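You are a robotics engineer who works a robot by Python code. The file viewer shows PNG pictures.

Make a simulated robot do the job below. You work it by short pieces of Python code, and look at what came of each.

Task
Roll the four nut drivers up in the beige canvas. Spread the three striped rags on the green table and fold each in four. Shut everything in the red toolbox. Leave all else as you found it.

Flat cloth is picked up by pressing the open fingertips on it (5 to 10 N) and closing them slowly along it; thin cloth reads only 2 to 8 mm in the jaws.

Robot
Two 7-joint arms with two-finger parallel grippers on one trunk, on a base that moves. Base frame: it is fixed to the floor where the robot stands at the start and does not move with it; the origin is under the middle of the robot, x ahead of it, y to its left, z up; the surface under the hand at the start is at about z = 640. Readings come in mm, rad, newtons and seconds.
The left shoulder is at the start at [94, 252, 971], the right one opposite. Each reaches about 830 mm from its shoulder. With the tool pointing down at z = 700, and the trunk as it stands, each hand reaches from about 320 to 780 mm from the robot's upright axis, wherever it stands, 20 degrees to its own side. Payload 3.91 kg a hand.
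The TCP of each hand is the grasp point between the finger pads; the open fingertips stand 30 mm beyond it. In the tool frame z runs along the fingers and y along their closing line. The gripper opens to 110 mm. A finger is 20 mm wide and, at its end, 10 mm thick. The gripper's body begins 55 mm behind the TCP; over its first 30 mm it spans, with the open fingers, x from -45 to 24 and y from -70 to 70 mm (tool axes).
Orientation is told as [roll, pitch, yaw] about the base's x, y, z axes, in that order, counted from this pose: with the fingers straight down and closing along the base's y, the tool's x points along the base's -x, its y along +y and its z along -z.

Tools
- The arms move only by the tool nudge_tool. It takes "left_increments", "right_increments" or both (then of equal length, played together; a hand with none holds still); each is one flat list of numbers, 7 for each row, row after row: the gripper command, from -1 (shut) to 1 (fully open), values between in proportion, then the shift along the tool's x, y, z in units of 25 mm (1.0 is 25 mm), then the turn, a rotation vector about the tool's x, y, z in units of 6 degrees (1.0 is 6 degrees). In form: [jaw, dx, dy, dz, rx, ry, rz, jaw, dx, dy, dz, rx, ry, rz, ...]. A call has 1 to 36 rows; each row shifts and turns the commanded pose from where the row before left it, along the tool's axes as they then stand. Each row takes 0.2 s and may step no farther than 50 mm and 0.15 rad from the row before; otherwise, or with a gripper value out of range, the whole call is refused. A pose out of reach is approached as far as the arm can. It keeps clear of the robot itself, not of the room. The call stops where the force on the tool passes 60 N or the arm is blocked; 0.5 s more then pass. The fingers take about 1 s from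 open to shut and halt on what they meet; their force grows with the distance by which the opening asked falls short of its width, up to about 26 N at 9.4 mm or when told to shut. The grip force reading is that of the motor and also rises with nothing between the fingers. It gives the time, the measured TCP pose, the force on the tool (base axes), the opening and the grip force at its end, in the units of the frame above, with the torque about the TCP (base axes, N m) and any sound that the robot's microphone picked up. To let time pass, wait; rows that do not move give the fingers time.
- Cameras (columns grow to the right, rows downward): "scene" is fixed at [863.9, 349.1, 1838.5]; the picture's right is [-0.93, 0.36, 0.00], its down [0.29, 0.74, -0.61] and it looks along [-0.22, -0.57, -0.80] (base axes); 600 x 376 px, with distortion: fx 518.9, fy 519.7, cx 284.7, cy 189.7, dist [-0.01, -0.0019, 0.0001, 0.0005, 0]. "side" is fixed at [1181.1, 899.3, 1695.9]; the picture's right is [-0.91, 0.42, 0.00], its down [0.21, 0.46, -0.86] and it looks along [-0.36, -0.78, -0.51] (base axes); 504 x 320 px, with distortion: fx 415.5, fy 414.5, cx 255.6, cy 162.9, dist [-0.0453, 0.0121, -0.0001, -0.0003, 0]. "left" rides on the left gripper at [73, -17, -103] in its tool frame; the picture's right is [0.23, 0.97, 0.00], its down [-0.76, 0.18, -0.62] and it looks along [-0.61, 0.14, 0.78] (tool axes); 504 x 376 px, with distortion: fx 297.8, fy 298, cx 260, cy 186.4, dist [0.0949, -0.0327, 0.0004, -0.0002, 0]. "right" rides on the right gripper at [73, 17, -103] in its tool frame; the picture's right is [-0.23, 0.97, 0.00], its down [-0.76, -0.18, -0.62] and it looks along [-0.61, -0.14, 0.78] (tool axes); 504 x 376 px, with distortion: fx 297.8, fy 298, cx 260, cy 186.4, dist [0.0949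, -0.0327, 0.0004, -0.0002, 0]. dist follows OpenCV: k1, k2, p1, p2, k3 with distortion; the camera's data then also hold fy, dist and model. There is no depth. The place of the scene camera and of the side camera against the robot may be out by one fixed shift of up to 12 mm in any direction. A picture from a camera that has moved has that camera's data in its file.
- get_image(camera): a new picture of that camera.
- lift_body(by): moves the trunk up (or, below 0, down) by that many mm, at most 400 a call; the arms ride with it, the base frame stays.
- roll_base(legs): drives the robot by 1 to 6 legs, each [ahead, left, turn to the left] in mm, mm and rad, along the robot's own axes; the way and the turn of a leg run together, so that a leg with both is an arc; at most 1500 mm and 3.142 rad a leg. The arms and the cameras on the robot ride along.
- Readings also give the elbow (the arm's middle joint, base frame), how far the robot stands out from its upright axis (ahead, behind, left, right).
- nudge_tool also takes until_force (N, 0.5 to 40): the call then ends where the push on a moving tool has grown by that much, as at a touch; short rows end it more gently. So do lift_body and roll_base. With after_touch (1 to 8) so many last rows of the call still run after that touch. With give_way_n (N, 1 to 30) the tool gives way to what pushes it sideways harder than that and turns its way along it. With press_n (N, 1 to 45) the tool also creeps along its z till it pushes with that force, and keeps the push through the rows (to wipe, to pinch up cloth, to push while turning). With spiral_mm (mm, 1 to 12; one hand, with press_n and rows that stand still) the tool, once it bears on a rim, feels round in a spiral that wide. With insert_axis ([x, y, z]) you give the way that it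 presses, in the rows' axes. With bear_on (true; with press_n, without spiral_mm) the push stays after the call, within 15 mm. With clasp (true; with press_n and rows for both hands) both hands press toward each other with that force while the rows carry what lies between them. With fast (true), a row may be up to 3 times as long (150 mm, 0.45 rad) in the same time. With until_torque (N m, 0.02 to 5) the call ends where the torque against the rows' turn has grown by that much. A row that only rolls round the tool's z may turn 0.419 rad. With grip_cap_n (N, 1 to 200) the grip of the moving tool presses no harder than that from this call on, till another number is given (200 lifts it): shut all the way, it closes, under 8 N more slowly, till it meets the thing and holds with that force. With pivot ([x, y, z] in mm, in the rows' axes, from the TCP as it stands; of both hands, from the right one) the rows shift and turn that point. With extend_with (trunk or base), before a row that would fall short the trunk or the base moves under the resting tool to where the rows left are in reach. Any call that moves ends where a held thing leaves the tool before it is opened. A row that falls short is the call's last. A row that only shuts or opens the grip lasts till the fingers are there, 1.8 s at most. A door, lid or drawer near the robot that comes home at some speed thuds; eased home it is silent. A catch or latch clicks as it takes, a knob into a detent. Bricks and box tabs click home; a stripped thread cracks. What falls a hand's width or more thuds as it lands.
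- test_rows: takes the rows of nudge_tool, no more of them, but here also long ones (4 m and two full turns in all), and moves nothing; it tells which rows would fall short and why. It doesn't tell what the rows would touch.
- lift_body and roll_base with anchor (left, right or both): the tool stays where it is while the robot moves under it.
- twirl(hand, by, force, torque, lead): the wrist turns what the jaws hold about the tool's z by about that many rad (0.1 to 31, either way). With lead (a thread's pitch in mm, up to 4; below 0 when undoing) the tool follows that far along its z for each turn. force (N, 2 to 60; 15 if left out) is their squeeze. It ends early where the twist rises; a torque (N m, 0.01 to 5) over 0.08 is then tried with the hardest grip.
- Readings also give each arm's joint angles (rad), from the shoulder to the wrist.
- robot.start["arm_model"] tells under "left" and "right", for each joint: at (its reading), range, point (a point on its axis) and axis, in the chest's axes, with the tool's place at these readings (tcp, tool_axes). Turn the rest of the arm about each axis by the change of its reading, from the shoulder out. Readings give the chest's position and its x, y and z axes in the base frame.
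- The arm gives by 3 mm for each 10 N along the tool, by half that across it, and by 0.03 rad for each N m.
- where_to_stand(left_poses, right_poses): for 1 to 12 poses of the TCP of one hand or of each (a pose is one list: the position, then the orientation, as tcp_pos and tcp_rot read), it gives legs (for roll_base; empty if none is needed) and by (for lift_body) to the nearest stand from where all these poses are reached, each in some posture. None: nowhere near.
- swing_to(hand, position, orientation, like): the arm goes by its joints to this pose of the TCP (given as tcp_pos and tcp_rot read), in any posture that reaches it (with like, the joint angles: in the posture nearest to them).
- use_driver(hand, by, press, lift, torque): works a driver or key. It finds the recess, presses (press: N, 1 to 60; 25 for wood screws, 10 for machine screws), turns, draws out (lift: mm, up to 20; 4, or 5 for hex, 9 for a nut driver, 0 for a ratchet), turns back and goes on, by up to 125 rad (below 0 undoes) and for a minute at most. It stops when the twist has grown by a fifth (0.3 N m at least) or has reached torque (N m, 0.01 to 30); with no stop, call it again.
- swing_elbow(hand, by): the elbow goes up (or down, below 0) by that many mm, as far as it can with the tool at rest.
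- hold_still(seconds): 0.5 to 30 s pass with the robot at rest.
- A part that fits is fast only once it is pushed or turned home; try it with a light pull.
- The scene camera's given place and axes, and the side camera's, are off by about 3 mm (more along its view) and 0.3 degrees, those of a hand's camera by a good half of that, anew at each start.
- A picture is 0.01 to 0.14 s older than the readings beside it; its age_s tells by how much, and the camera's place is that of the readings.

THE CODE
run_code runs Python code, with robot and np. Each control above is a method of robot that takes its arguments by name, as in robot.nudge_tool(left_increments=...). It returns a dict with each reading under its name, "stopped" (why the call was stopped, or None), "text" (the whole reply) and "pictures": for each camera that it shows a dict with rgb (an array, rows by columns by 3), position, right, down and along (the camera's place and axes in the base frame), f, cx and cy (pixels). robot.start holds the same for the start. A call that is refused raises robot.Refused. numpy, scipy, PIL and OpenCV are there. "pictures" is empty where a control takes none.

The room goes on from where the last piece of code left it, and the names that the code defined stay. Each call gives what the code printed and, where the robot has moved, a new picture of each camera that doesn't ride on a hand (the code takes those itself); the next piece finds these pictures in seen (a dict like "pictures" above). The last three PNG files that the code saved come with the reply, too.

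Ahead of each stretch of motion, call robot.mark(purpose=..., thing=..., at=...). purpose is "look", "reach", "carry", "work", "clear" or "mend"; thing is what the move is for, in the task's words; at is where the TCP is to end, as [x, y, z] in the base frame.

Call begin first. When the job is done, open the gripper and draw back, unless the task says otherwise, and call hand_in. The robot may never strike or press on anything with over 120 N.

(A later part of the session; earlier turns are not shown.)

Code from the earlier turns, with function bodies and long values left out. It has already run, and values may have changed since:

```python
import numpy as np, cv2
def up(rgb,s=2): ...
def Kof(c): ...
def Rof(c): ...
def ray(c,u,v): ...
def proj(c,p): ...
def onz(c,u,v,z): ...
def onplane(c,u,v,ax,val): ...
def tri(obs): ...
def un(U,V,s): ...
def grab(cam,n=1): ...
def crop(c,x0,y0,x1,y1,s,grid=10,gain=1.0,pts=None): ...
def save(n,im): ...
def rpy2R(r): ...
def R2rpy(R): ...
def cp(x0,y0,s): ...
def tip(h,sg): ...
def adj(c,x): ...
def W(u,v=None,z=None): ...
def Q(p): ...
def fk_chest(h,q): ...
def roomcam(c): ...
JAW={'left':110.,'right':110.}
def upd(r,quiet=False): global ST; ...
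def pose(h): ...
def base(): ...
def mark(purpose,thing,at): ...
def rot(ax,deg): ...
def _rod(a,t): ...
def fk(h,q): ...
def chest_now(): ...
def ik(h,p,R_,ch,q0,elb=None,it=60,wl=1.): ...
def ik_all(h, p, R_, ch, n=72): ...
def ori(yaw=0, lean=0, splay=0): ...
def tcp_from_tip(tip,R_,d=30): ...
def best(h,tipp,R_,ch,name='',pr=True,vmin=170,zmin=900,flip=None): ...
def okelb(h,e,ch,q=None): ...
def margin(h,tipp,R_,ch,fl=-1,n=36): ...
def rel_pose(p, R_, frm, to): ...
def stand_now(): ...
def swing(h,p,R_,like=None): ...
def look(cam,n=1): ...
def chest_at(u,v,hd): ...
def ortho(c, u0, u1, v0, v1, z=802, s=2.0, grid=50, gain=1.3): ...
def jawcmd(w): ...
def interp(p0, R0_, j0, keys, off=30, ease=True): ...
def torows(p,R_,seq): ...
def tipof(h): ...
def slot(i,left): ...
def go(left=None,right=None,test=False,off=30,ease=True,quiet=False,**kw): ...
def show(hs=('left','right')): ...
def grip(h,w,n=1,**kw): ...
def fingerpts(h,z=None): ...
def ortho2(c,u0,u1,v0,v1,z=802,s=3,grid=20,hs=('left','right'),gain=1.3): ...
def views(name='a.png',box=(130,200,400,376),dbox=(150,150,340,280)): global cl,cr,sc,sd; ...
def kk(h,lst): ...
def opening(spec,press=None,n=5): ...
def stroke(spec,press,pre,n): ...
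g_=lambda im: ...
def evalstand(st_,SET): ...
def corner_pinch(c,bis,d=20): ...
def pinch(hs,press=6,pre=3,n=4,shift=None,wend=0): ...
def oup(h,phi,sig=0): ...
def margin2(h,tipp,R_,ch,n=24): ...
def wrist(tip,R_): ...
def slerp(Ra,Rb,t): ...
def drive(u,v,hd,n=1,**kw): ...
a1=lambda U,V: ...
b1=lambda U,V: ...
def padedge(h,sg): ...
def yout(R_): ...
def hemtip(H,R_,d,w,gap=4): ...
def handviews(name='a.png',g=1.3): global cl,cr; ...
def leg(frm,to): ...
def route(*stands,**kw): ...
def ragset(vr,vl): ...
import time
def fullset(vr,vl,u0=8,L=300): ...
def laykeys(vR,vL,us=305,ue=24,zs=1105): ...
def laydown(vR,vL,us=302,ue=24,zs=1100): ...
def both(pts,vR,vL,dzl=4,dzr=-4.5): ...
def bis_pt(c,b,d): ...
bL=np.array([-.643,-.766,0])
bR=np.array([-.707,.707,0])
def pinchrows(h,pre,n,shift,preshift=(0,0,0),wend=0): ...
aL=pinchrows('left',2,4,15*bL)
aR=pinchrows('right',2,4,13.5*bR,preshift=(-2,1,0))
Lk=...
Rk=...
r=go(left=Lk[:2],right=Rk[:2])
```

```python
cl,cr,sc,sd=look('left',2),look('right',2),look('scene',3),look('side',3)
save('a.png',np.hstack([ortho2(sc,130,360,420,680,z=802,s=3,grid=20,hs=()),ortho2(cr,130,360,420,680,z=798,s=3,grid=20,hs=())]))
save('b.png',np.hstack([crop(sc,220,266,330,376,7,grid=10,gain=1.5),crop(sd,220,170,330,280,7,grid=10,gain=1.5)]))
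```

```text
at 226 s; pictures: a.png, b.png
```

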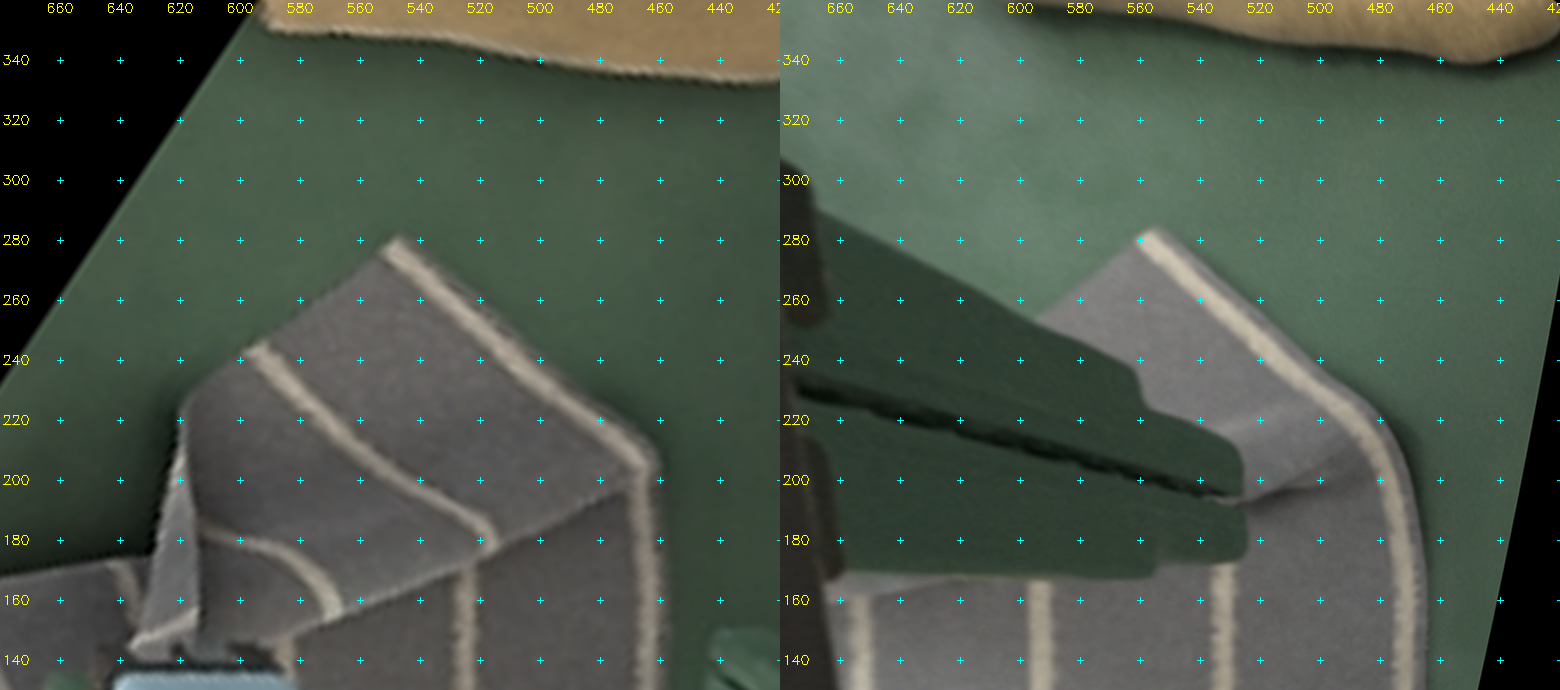

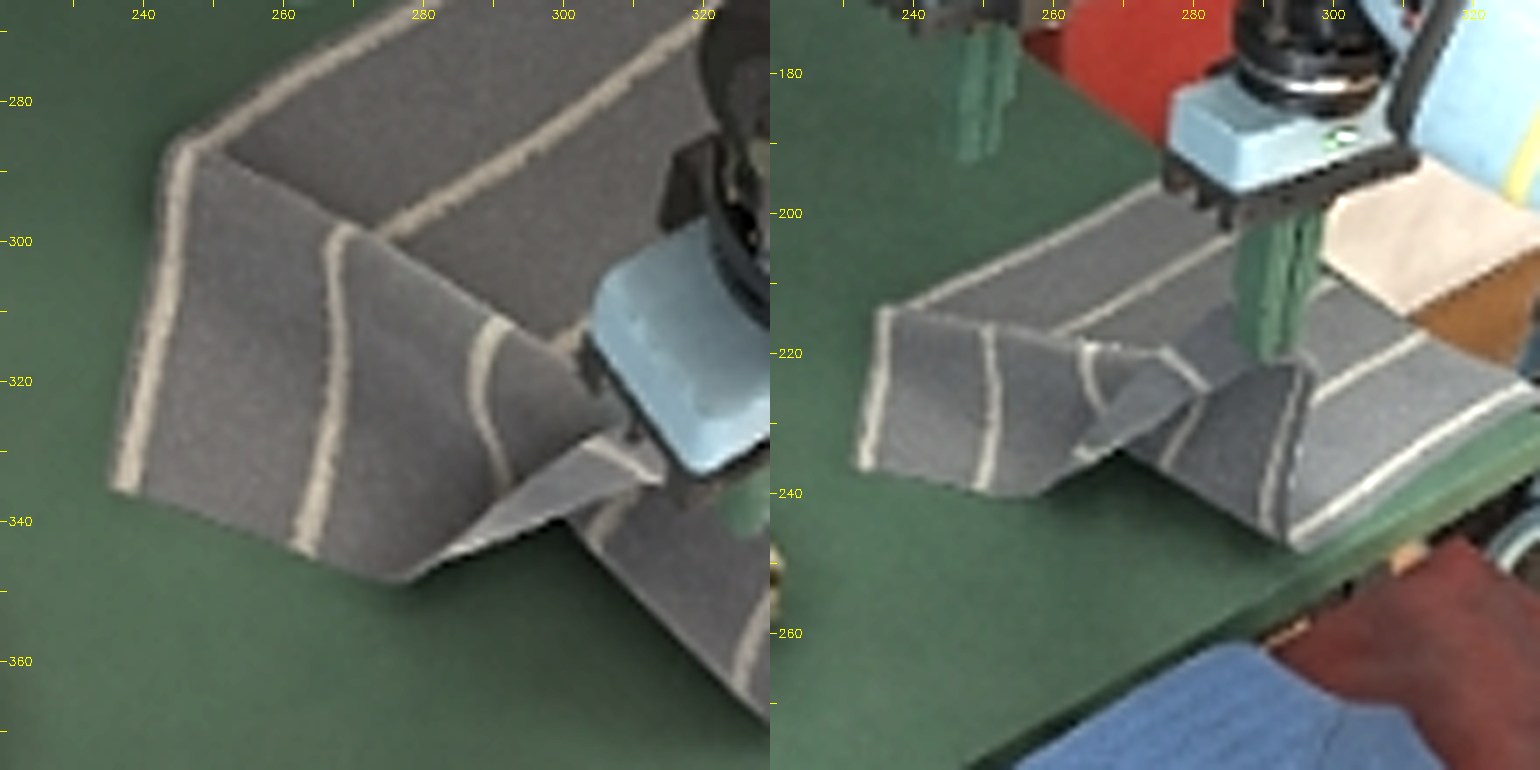

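```python
def pinch2(shift,press=6,pre=2,n=3,wmid=14):
    a={}
    for h,s in shift.items():
        p,R_=pose(h); w0=JAW[h]; dt=R_.T@np.array(s,float)/25
        rows=[jawcmd(w0),0,0,0,0,0,0]*pre
        for i in range(n): rows+=[jawcmd(w0+(wmid-w0)*(i+1)/n),*(dt/n),0,0,0]
        rows+=[-1,0,0,0,0,0,0]*2
        a[h+'_increments']=[float(x) for x in rows]
    r=upd(robot.nudge_tool(**a,press_n=press),True); show(list(shift))
    if 'out of reach' not in r['text']:
        for h in shift: JAW[h]=0
    return r
print(jawcmd(0),jawcmd(14))
b=np.array([-1,-.03,0]); pR=bis_pt((285,554.5),b[:2],27)
Rk=[(4,(250,545,852),ori(90,-2),35),(4,(*pR,800),ori(91),35)]
r=go(right=Rk,test=True)
mark('mend','far right corner of the grey striped rag',(*pR,830))
r=go(right=Rk)
cr=look('right',2)
save('a.png',np.hstack([ortho2(cr,200,320,495,615,z=798,s=5,grid=20,hs=('right',)),crop(cr,120,20,400,220,3,grid=0,gain=1.3)]))
```

```text
-1.0 -0.7454545454545455
8 rows: every row is in reach
t 228.2 stopped: None | base [-274.7  633.2] -8.0
  right tip [257.7 554.2 800.8] z [0.0, 0.0, -1.0] F [ 2.6 -3.3 -2. ] w 35.0 g 0.1 elb [   7.  383. 1076.] q [1.3, -0.1, -1.2, 0.8, 0.9, -1.4, -0.9]
  >> stops so far: 1, the hardest at 111 N
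    right None tip [257.7 554.2 800.8] miss [-0.4  0.5  0.8] 0.3
at 228 s; pictures: scene, side, a.png
```

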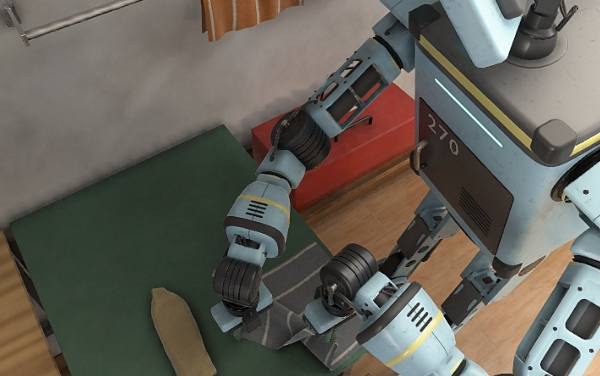

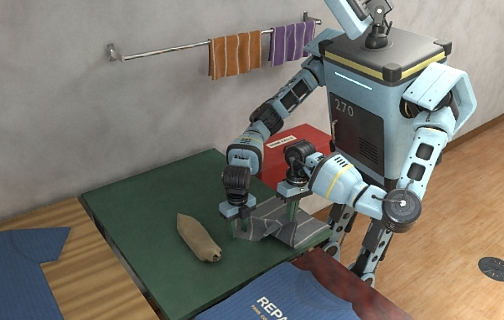

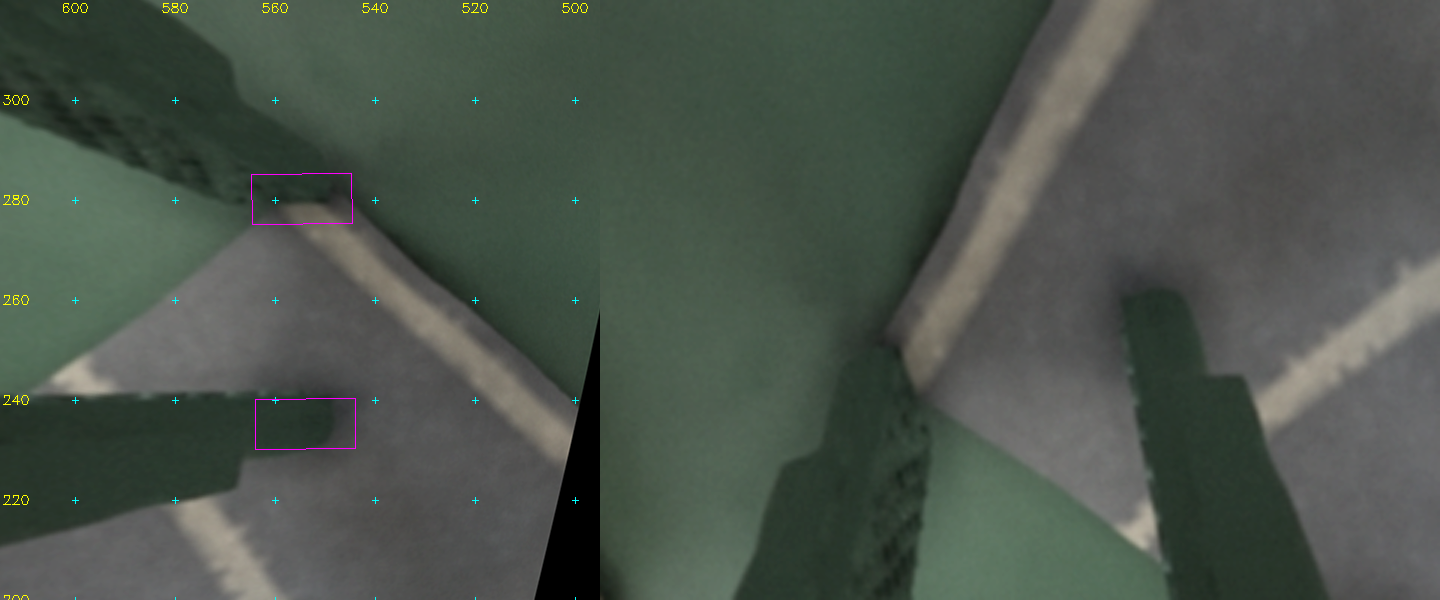

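```python
r=pinch2({'right':(-14,0,0)},press=6,pre=3,n=3)
handviews('a.png')
```

```text
t 230.4 stopped: None | base [-274.6  633.3] -8.0
  right tip [244.9 555.2 796.9] z [0.01, 0.0, -1.0] F [ 4.5 -3.4  6.2] w 0.0 g 20.3 elb [   1.  371. 1066.] q [1.2, -0.0, -1.2, 0.9, 0.9, -1.5, -0.9]
  >> stops so far: 1, the hardest at 111 N
at 230 s; pictures: scene, side, a.png
```

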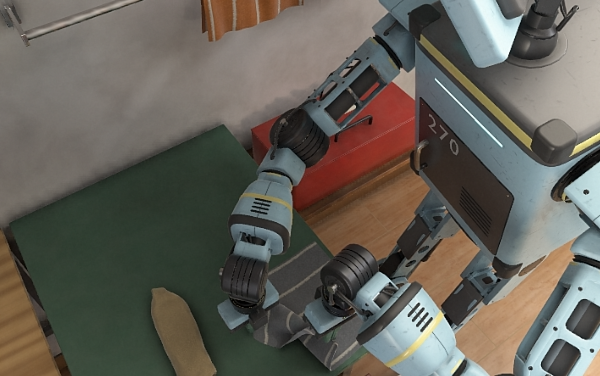

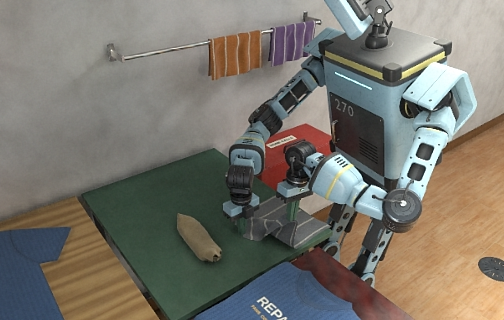

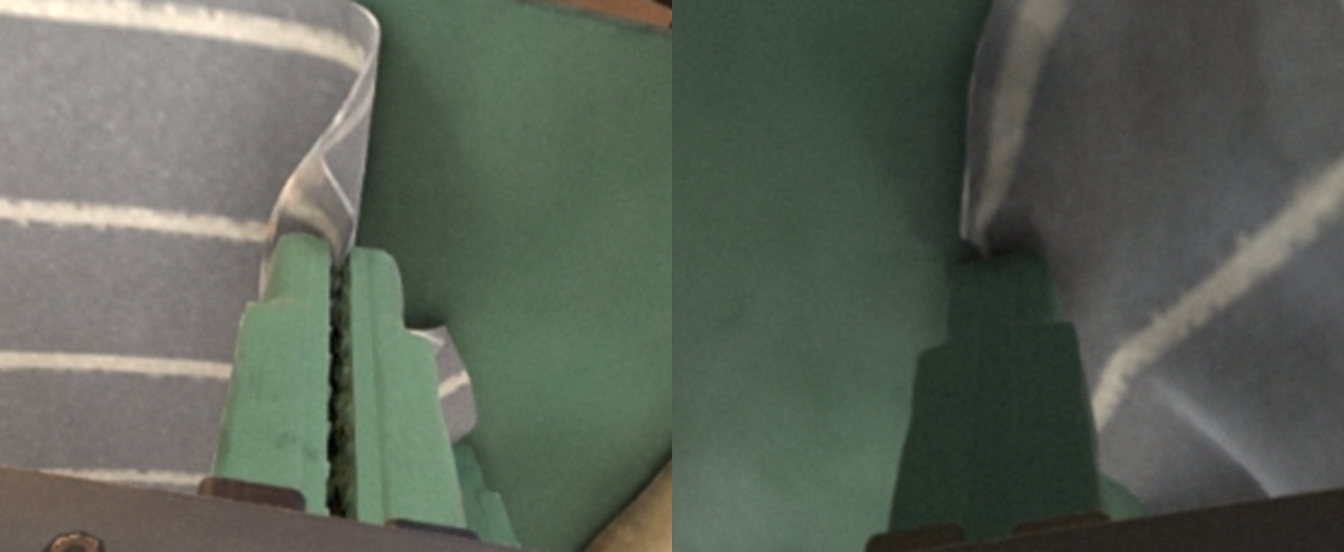

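```python
r=go(right=[(2,(246,554,812),ori(98),14),(5,(258,538,826),ori(135),48)])
cl,cr,sc,sd=look('left',2),look('right',2),look('scene',3),look('side',3)
save('a.png',np.hstack([ortho2(cr,180,320,470,610,z=798,s=5,grid=20,hs=('right',)),crop(sd,215,190,295,260,10,grid=10,gain=1.5)]))
```

```text
t 232.8 stopped: None | base [-274.6  633.3] -8.0
  right tip [256.9 536.5 821.7] z [-0.01, -0.0, -1.0] F [ 3.1 -3.5 -2.7] w 47.5 g 0.0 elb [  12.  358. 1087.] q [1.3, 0.0, -1.3, 0.9, 1.0, -1.5, -1.6]
  >> stops so far: 1, the hardest at 111 N
    right None tip [256.9 536.5 821.7] miss [-0.8 -1.5 -4.3] 0.6
at 233 s; pictures: scene, side, a.png
```

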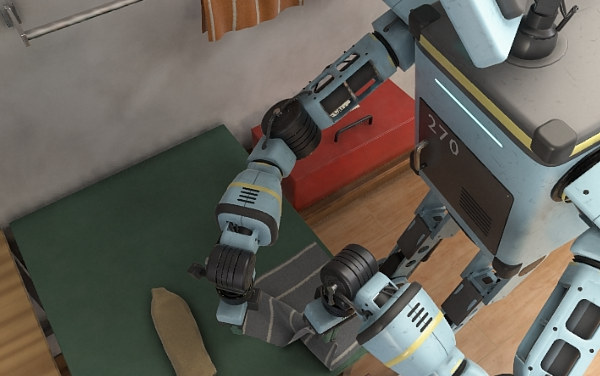

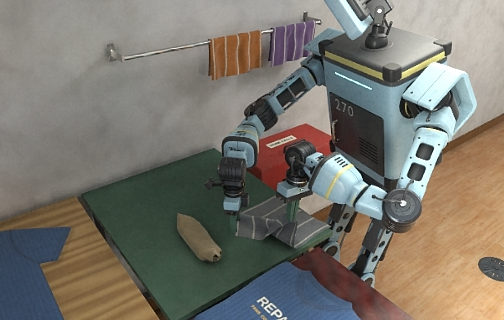

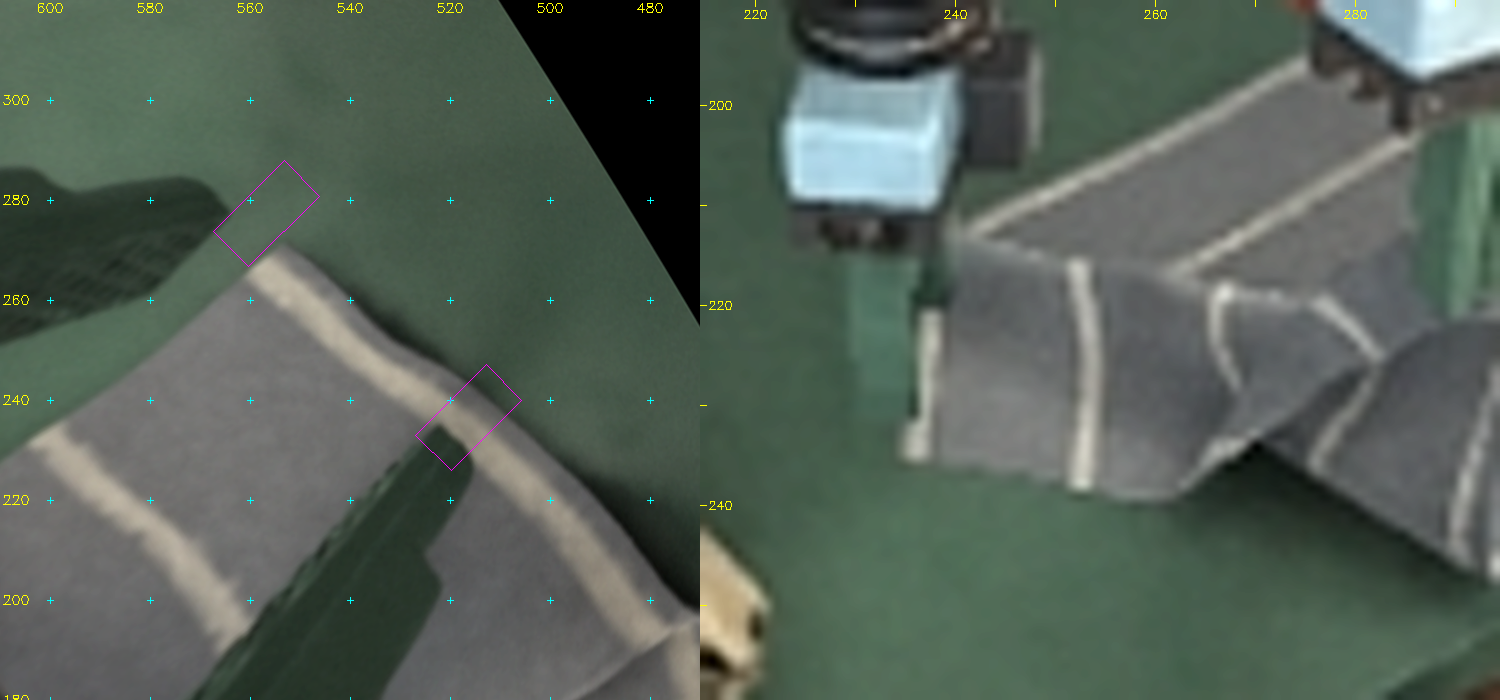

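```python
e=np.array([-.64,-.77,0])
r=go(right=[(3,(245.8,534.6,800),ori(140),48)])
r=pinch2({'right':16*e},press=6,pre=2,n=5)
handviews('a.png')
```

```text
t 233.8 stopped: None | base [-274.6  633.3] -8.0
  right tip [245.4 534.5 800.2] z [0.0, 0.0, -1.0] F [ 3.2 -3.6 -2.6] w 47.5 g 0.1 elb [   4.  348. 1074.] q [1.3, 0.0, -1.3, 1.0, 1.0, -1.4, -1.7]
  >> stops so far: 1, the hardest at 111 N
    right None tip [245.4 534.5 800.2] miss [-0.5 -0.1  0.2] 0.2
t 240.6 stopped: None | base [-274.6  633.3] -8.0
  right tip [237.2 524.1 796.6] z [0.0, 0.0, -1.0] F [ 3.7 -1.8  6. ] w 6.6 g 4.8 elb [  -1.  334. 1069.] q [1.2, 0.1, -1.3, 1.0, 1.0, -1.4, -1.7]
  >> stops so far: 1, the hardest at 111 N
at 241 s; pictures: scene, side, a.png
```

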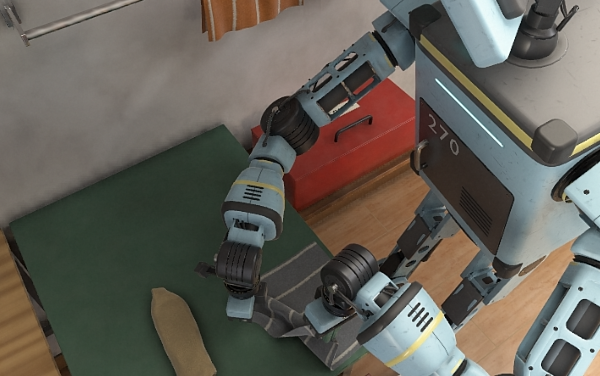

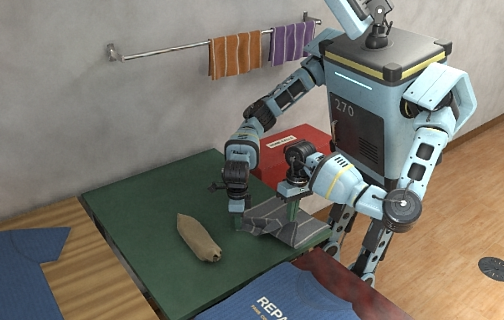

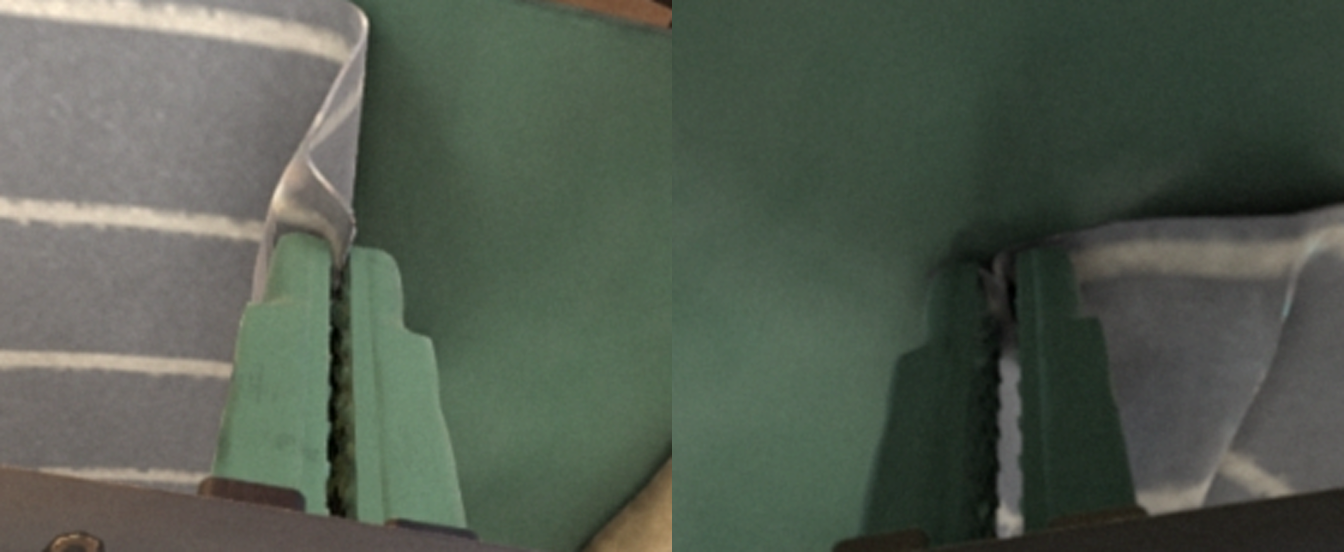

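```python
mark('work','grey striped rag, first fold',(163,474,920))
r=go(right=[(4,(212,503,858),ori(118,-3),None),(4,(168,474,888),ori(92,-8),None)])
cl,cr,sc,sd=look('left',2),look('right',2),look('scene',3),look('side',3)
save('b.png',np.hstack([ortho2(cl,-40,200,600,760,z=806,s=3,grid=20,hs=()),ortho2(cr,-40,200,420,580,z=798,s=3,grid=20,hs=()),ortho2(sc,-40,200,420,580,z=802,s=3,grid=20,hs=())]))
views(box=(180,200,430,376),dbox=(190,150,350,280))
```

```text
t 243.3 stopped: None | base [-274.6  633.3] -8.0
  right tip [166.  473.1 884.9] z [0.14, -0.01, -0.99] F [ 2.3 -3.2 -2.3] w 2.6 g 25.5 elb [ -49.  233. 1050.] q [1.1, 0.4, -1.1, 1.8, 0.9, -1.7, -0.6]
  >> stops so far: 1, the hardest at 111 N
    right None tip [166.  473.1 884.9] miss [-2.  -0.7 -3.1] 0.4
at 243 s; pictures: scene, side, b.png, a.png
```

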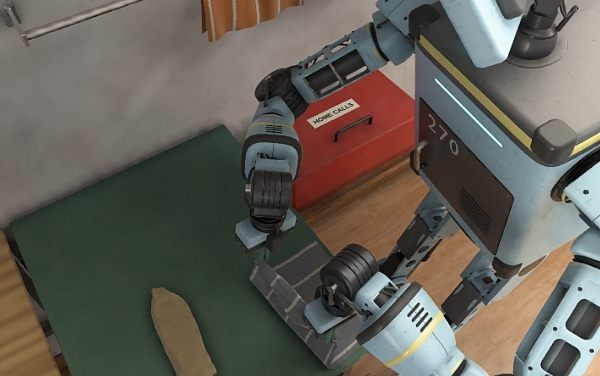

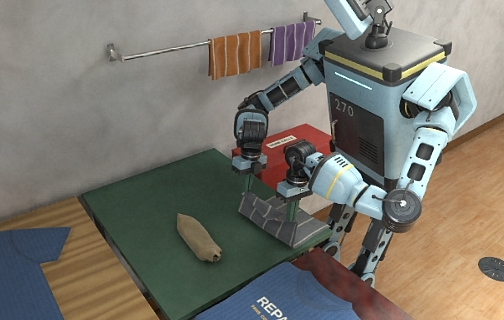

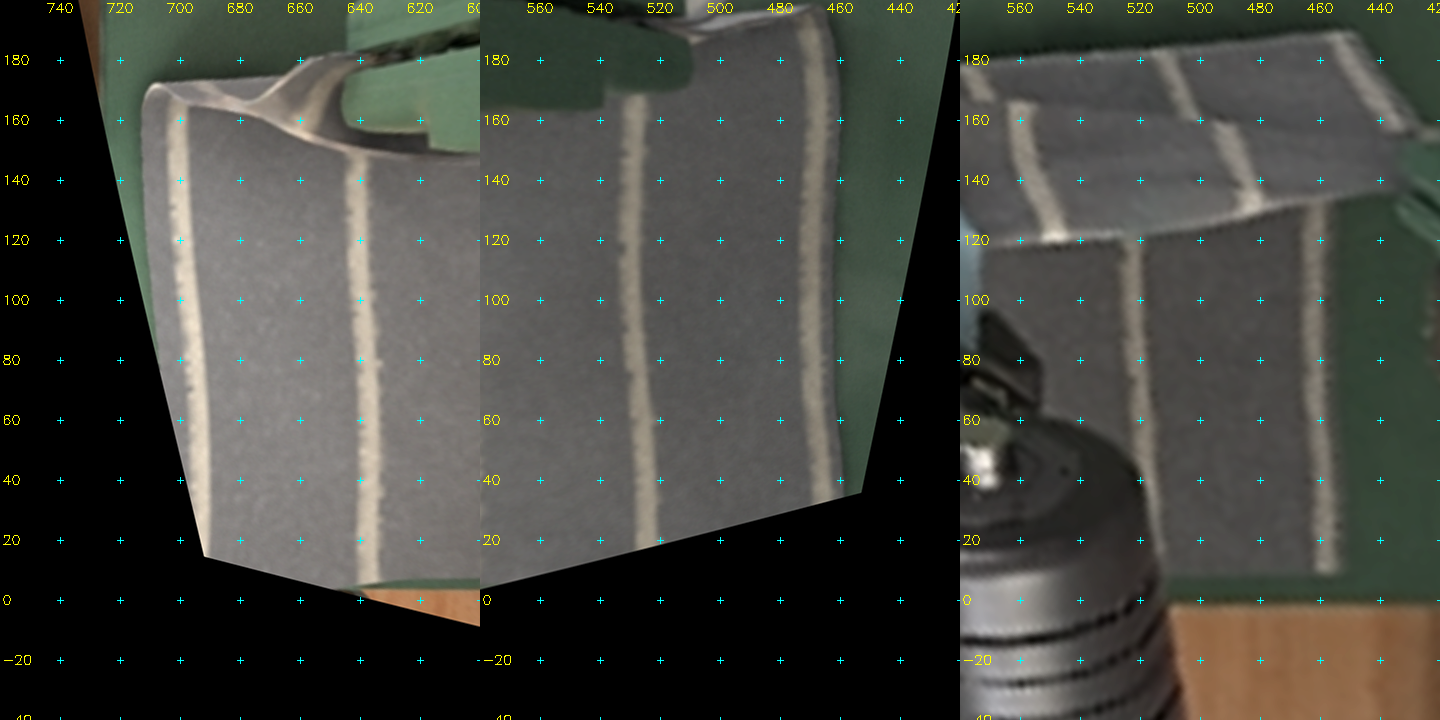

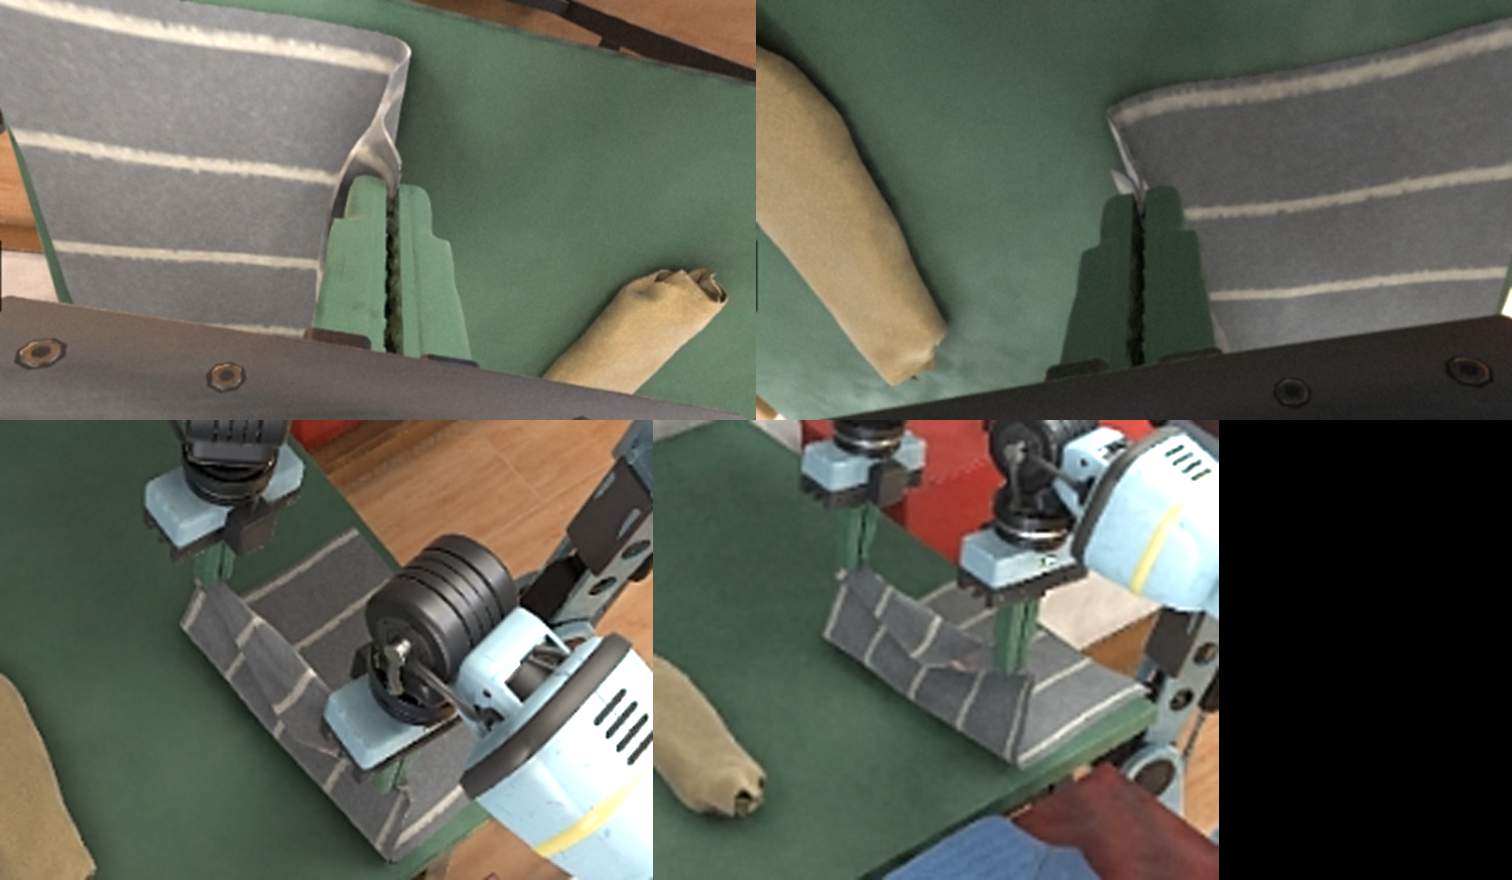

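```python
Lk=[(4,(78,683,868),ori(-105,-20),None),(4,(22,683,820),ori(-120,-28),None)]
Rk=[(4,(100,467,858),ori(90,-20),None),(4,(53,464,810),ori(90,-32),None)]
r=go(left=Lk,right=Rk,test=True)
mark('work','grey striped rag, first fold',(22,573,841))
r=go(left=Lk,right=Rk)
views(box=(220,200,430,376),dbox=(220,160,350,270))
```

```text
8 rows: every row is in reach
t 245.3 stopped: None | base [-274.7  633.3] -8.0
  left tip [ 21.6 682.  820.1] z [0.47, -0.01, -0.88] F [-4.8 -8.2  0.2] w 2.4 g 18.1 elb [   3.  980. 1008.] q [1.0, 0.5, -1.7, 2.3, 0.2, -1.8, -0.3]
  right tip [ 52.5 465.5 809.6] z [0.53, 0.01, -0.85] F [ 1.9  0.2 -1.5] w 2.6 g 25.8 elb [-169.  174.  998.] q [0.8, 0.7, -1.4, 2.2, 0.1, -1.5, -0.3]
  >> stops so far: 1, the hardest at 111 N
    left None tip [ 21.6 682.  820.1] miss [-0.4 -0.9  0.1] 0.4
    right None tip [ 52.5 465.5 809.6] miss [-0.5  1.3 -0.3] 0.5
at 245 s; pictures: scene, side, a.png
```

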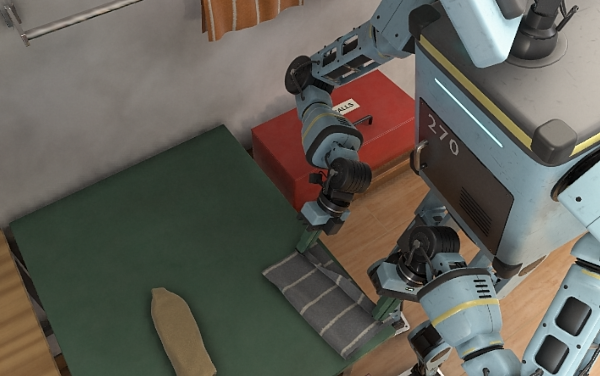

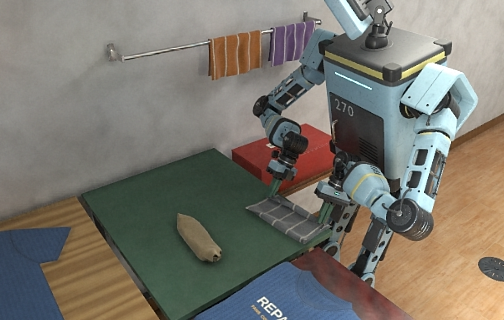

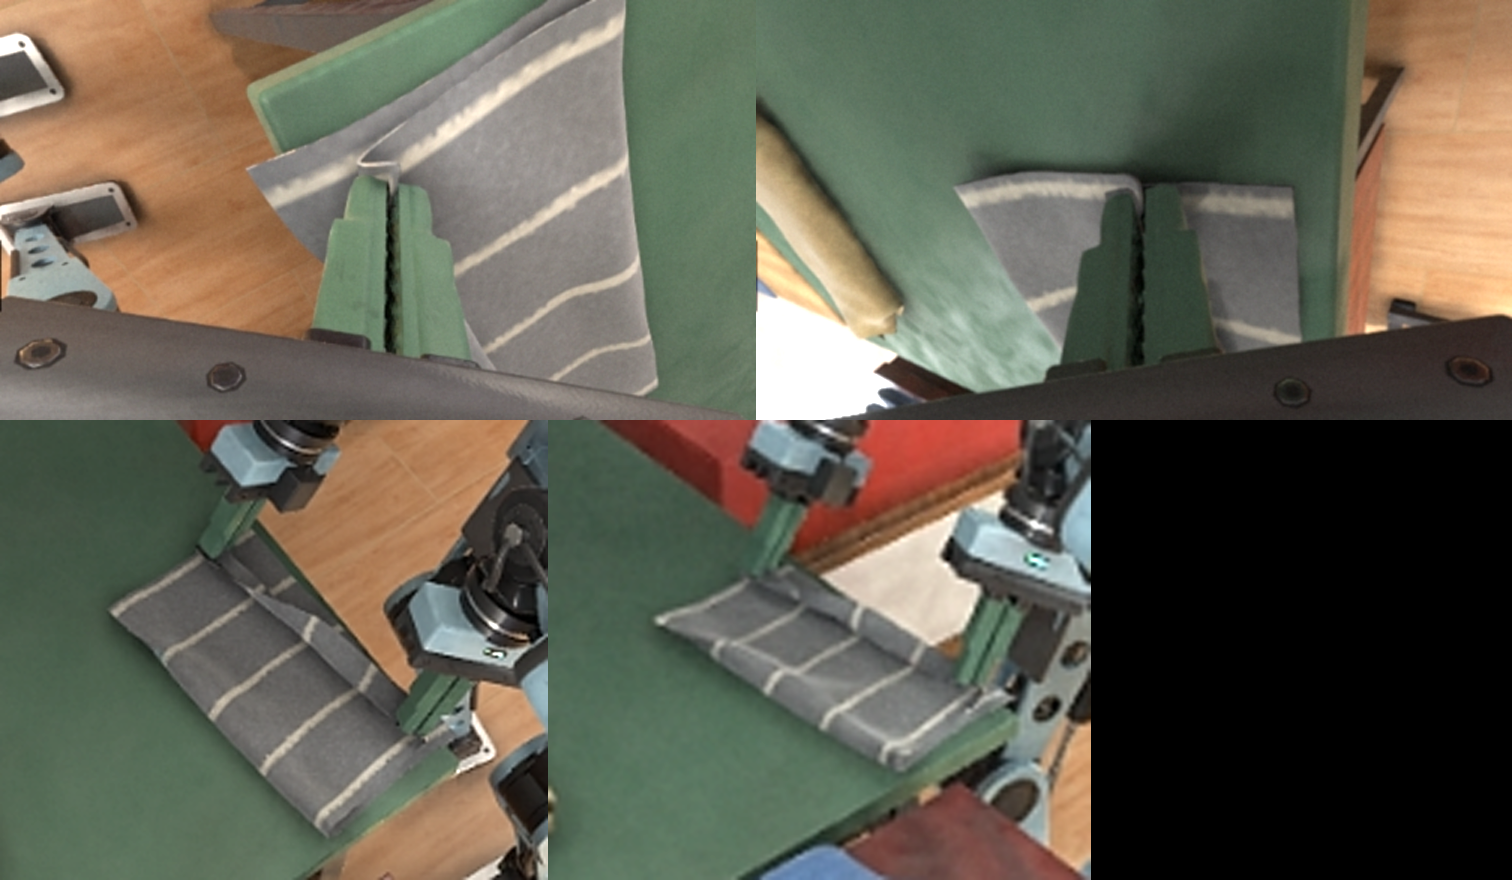

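```python
sc=look('scene',2); before=ortho2(sc,-30,220,420,740,z=805,s=2.4,grid=20)
tl,tr=tipof('left'),tipof('right')
mark('clear','grey striped rag',(15,573,880))
r=go(left=[(3,tl+(-10,2,12),None,36),(2,tl+(-14,2,36),ori(-118,-22),44)],right=[(3,tr+(-16,0,12),None,40),(2,tr+(-26,0,38),ori(90,-24),46)])
time.sleep(1)
views(box=(220,200,430,376),dbox=(220,160,350,270))
save('b.png',np.hstack([before,ortho2(sc,-30,220,420,740,z=805,s=2.4,grid=20)]))
```

```text
t 247.0 stopped: None | base [-274.8  633.2] -8.0
  left tip [  8.1 684.4 855.8] z [0.38, 0.0, -0.93] F [-4.9 -5.3  0. ] w 43.8 g 0.0 elb [   8.  978. 1011.] q [1.0, 0.5, -1.6, 2.4, 0.4, -1.9, -0.3]
  right tip [ 27.1 464.5 848.1] z [0.41, -0.0, -0.91] F [ 2.3 -2.8 -2. ] w 45.8 g 0.1 elb [-154.  173. 1007.] q [0.8, 0.7, -1.3, 2.3, 0.3, -1.7, -0.3]
  >> stops so far: 1, the hardest at 111 N
    left None tip [  8.1 684.4 855.8] miss [ 0.4  0.4 -0.4] 0.3
    right None tip [ 27.1 464.5 848.1] miss [ 0.5 -0.9  0.4] 0.4
at 247 s; pictures: scene, side, a.png, b.png
```

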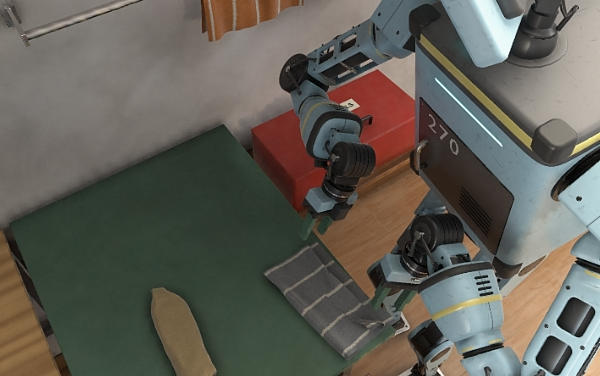

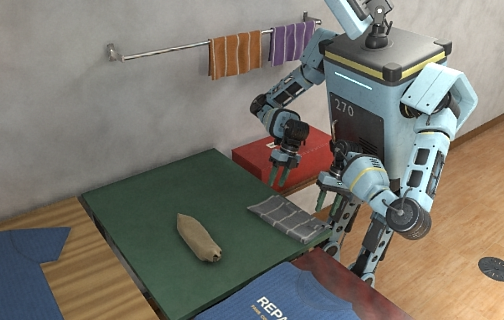

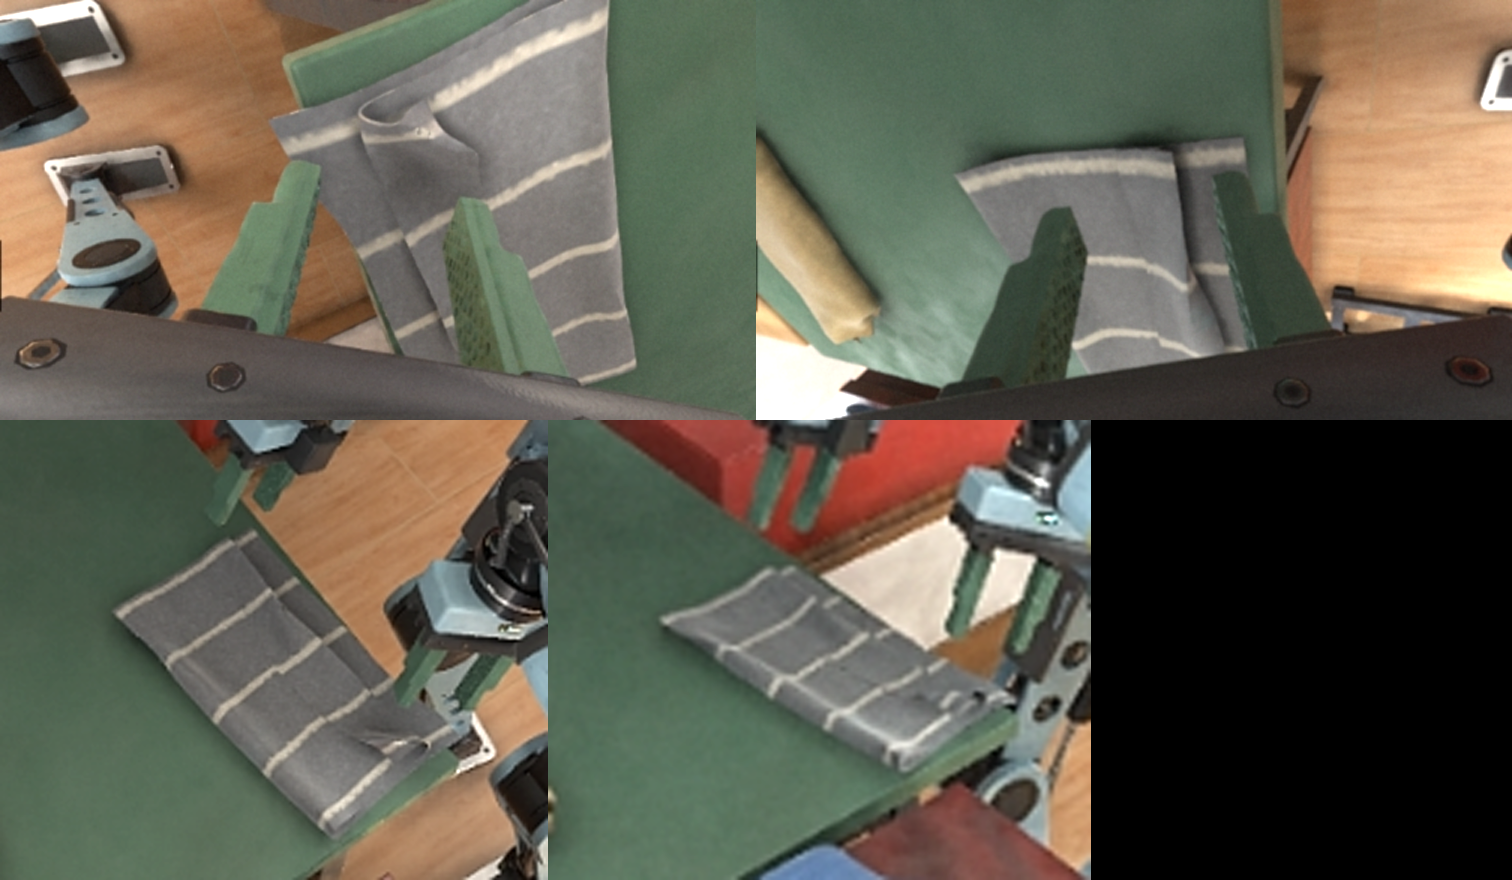

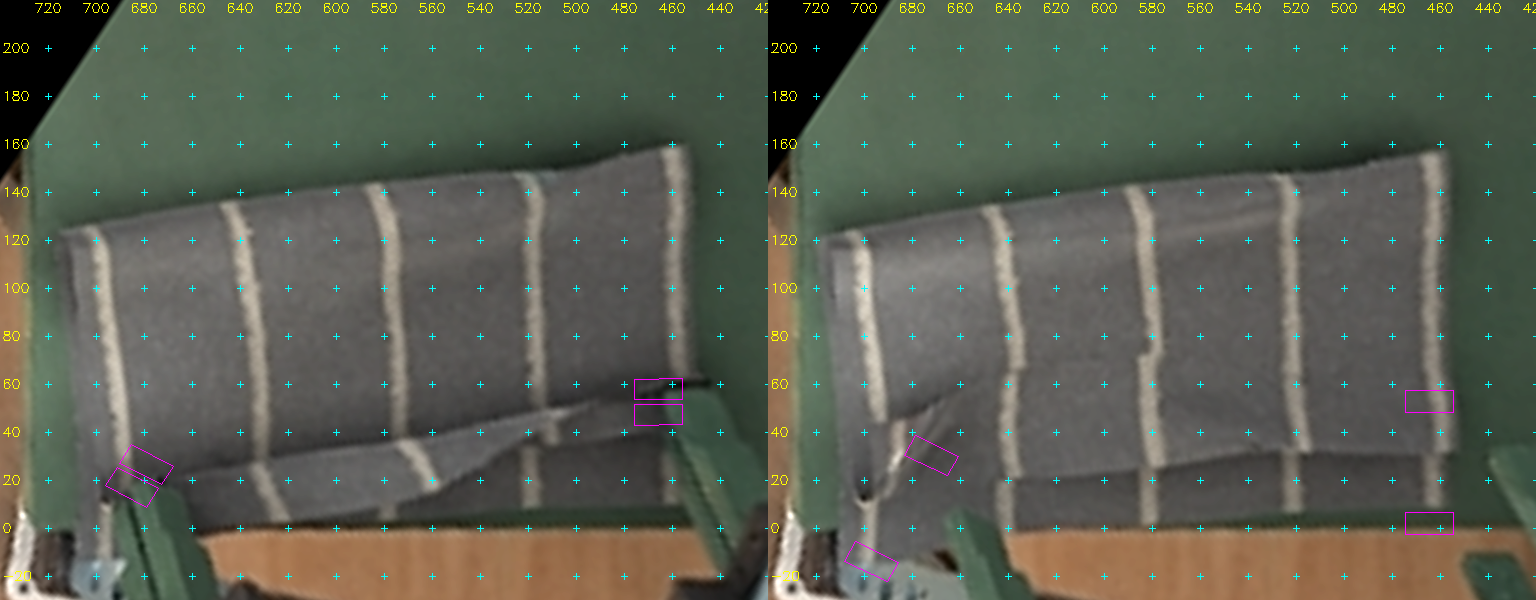

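```python
cl,cr,sc,sd=look('left',3),look('right',3),look('scene',4),look('side',4)
save('a.png',np.hstack([crop(sd,240,185,340,255,8,grid=10,gain=1.5),crop(cl,160,0,440,280,2,grid=20,gain=1.3)]))
save('b.png',np.hstack([ortho2(sc,-30,190,430,730,z=802,s=2.5,grid=20,hs=()),ortho2(sd,-30,190,430,730,z=802,s=2.5,grid=20,hs=())]))
save('c.png',np.hstack([ortho2(cl,-30,190,480,730,z=806,s=3,grid=20,hs=()),ortho2(cr,-30,190,430,680,z=798,s=3,grid=20,hs=())]))
```

```text
at 247 s; pictures: a.png, b.png, c.png
```

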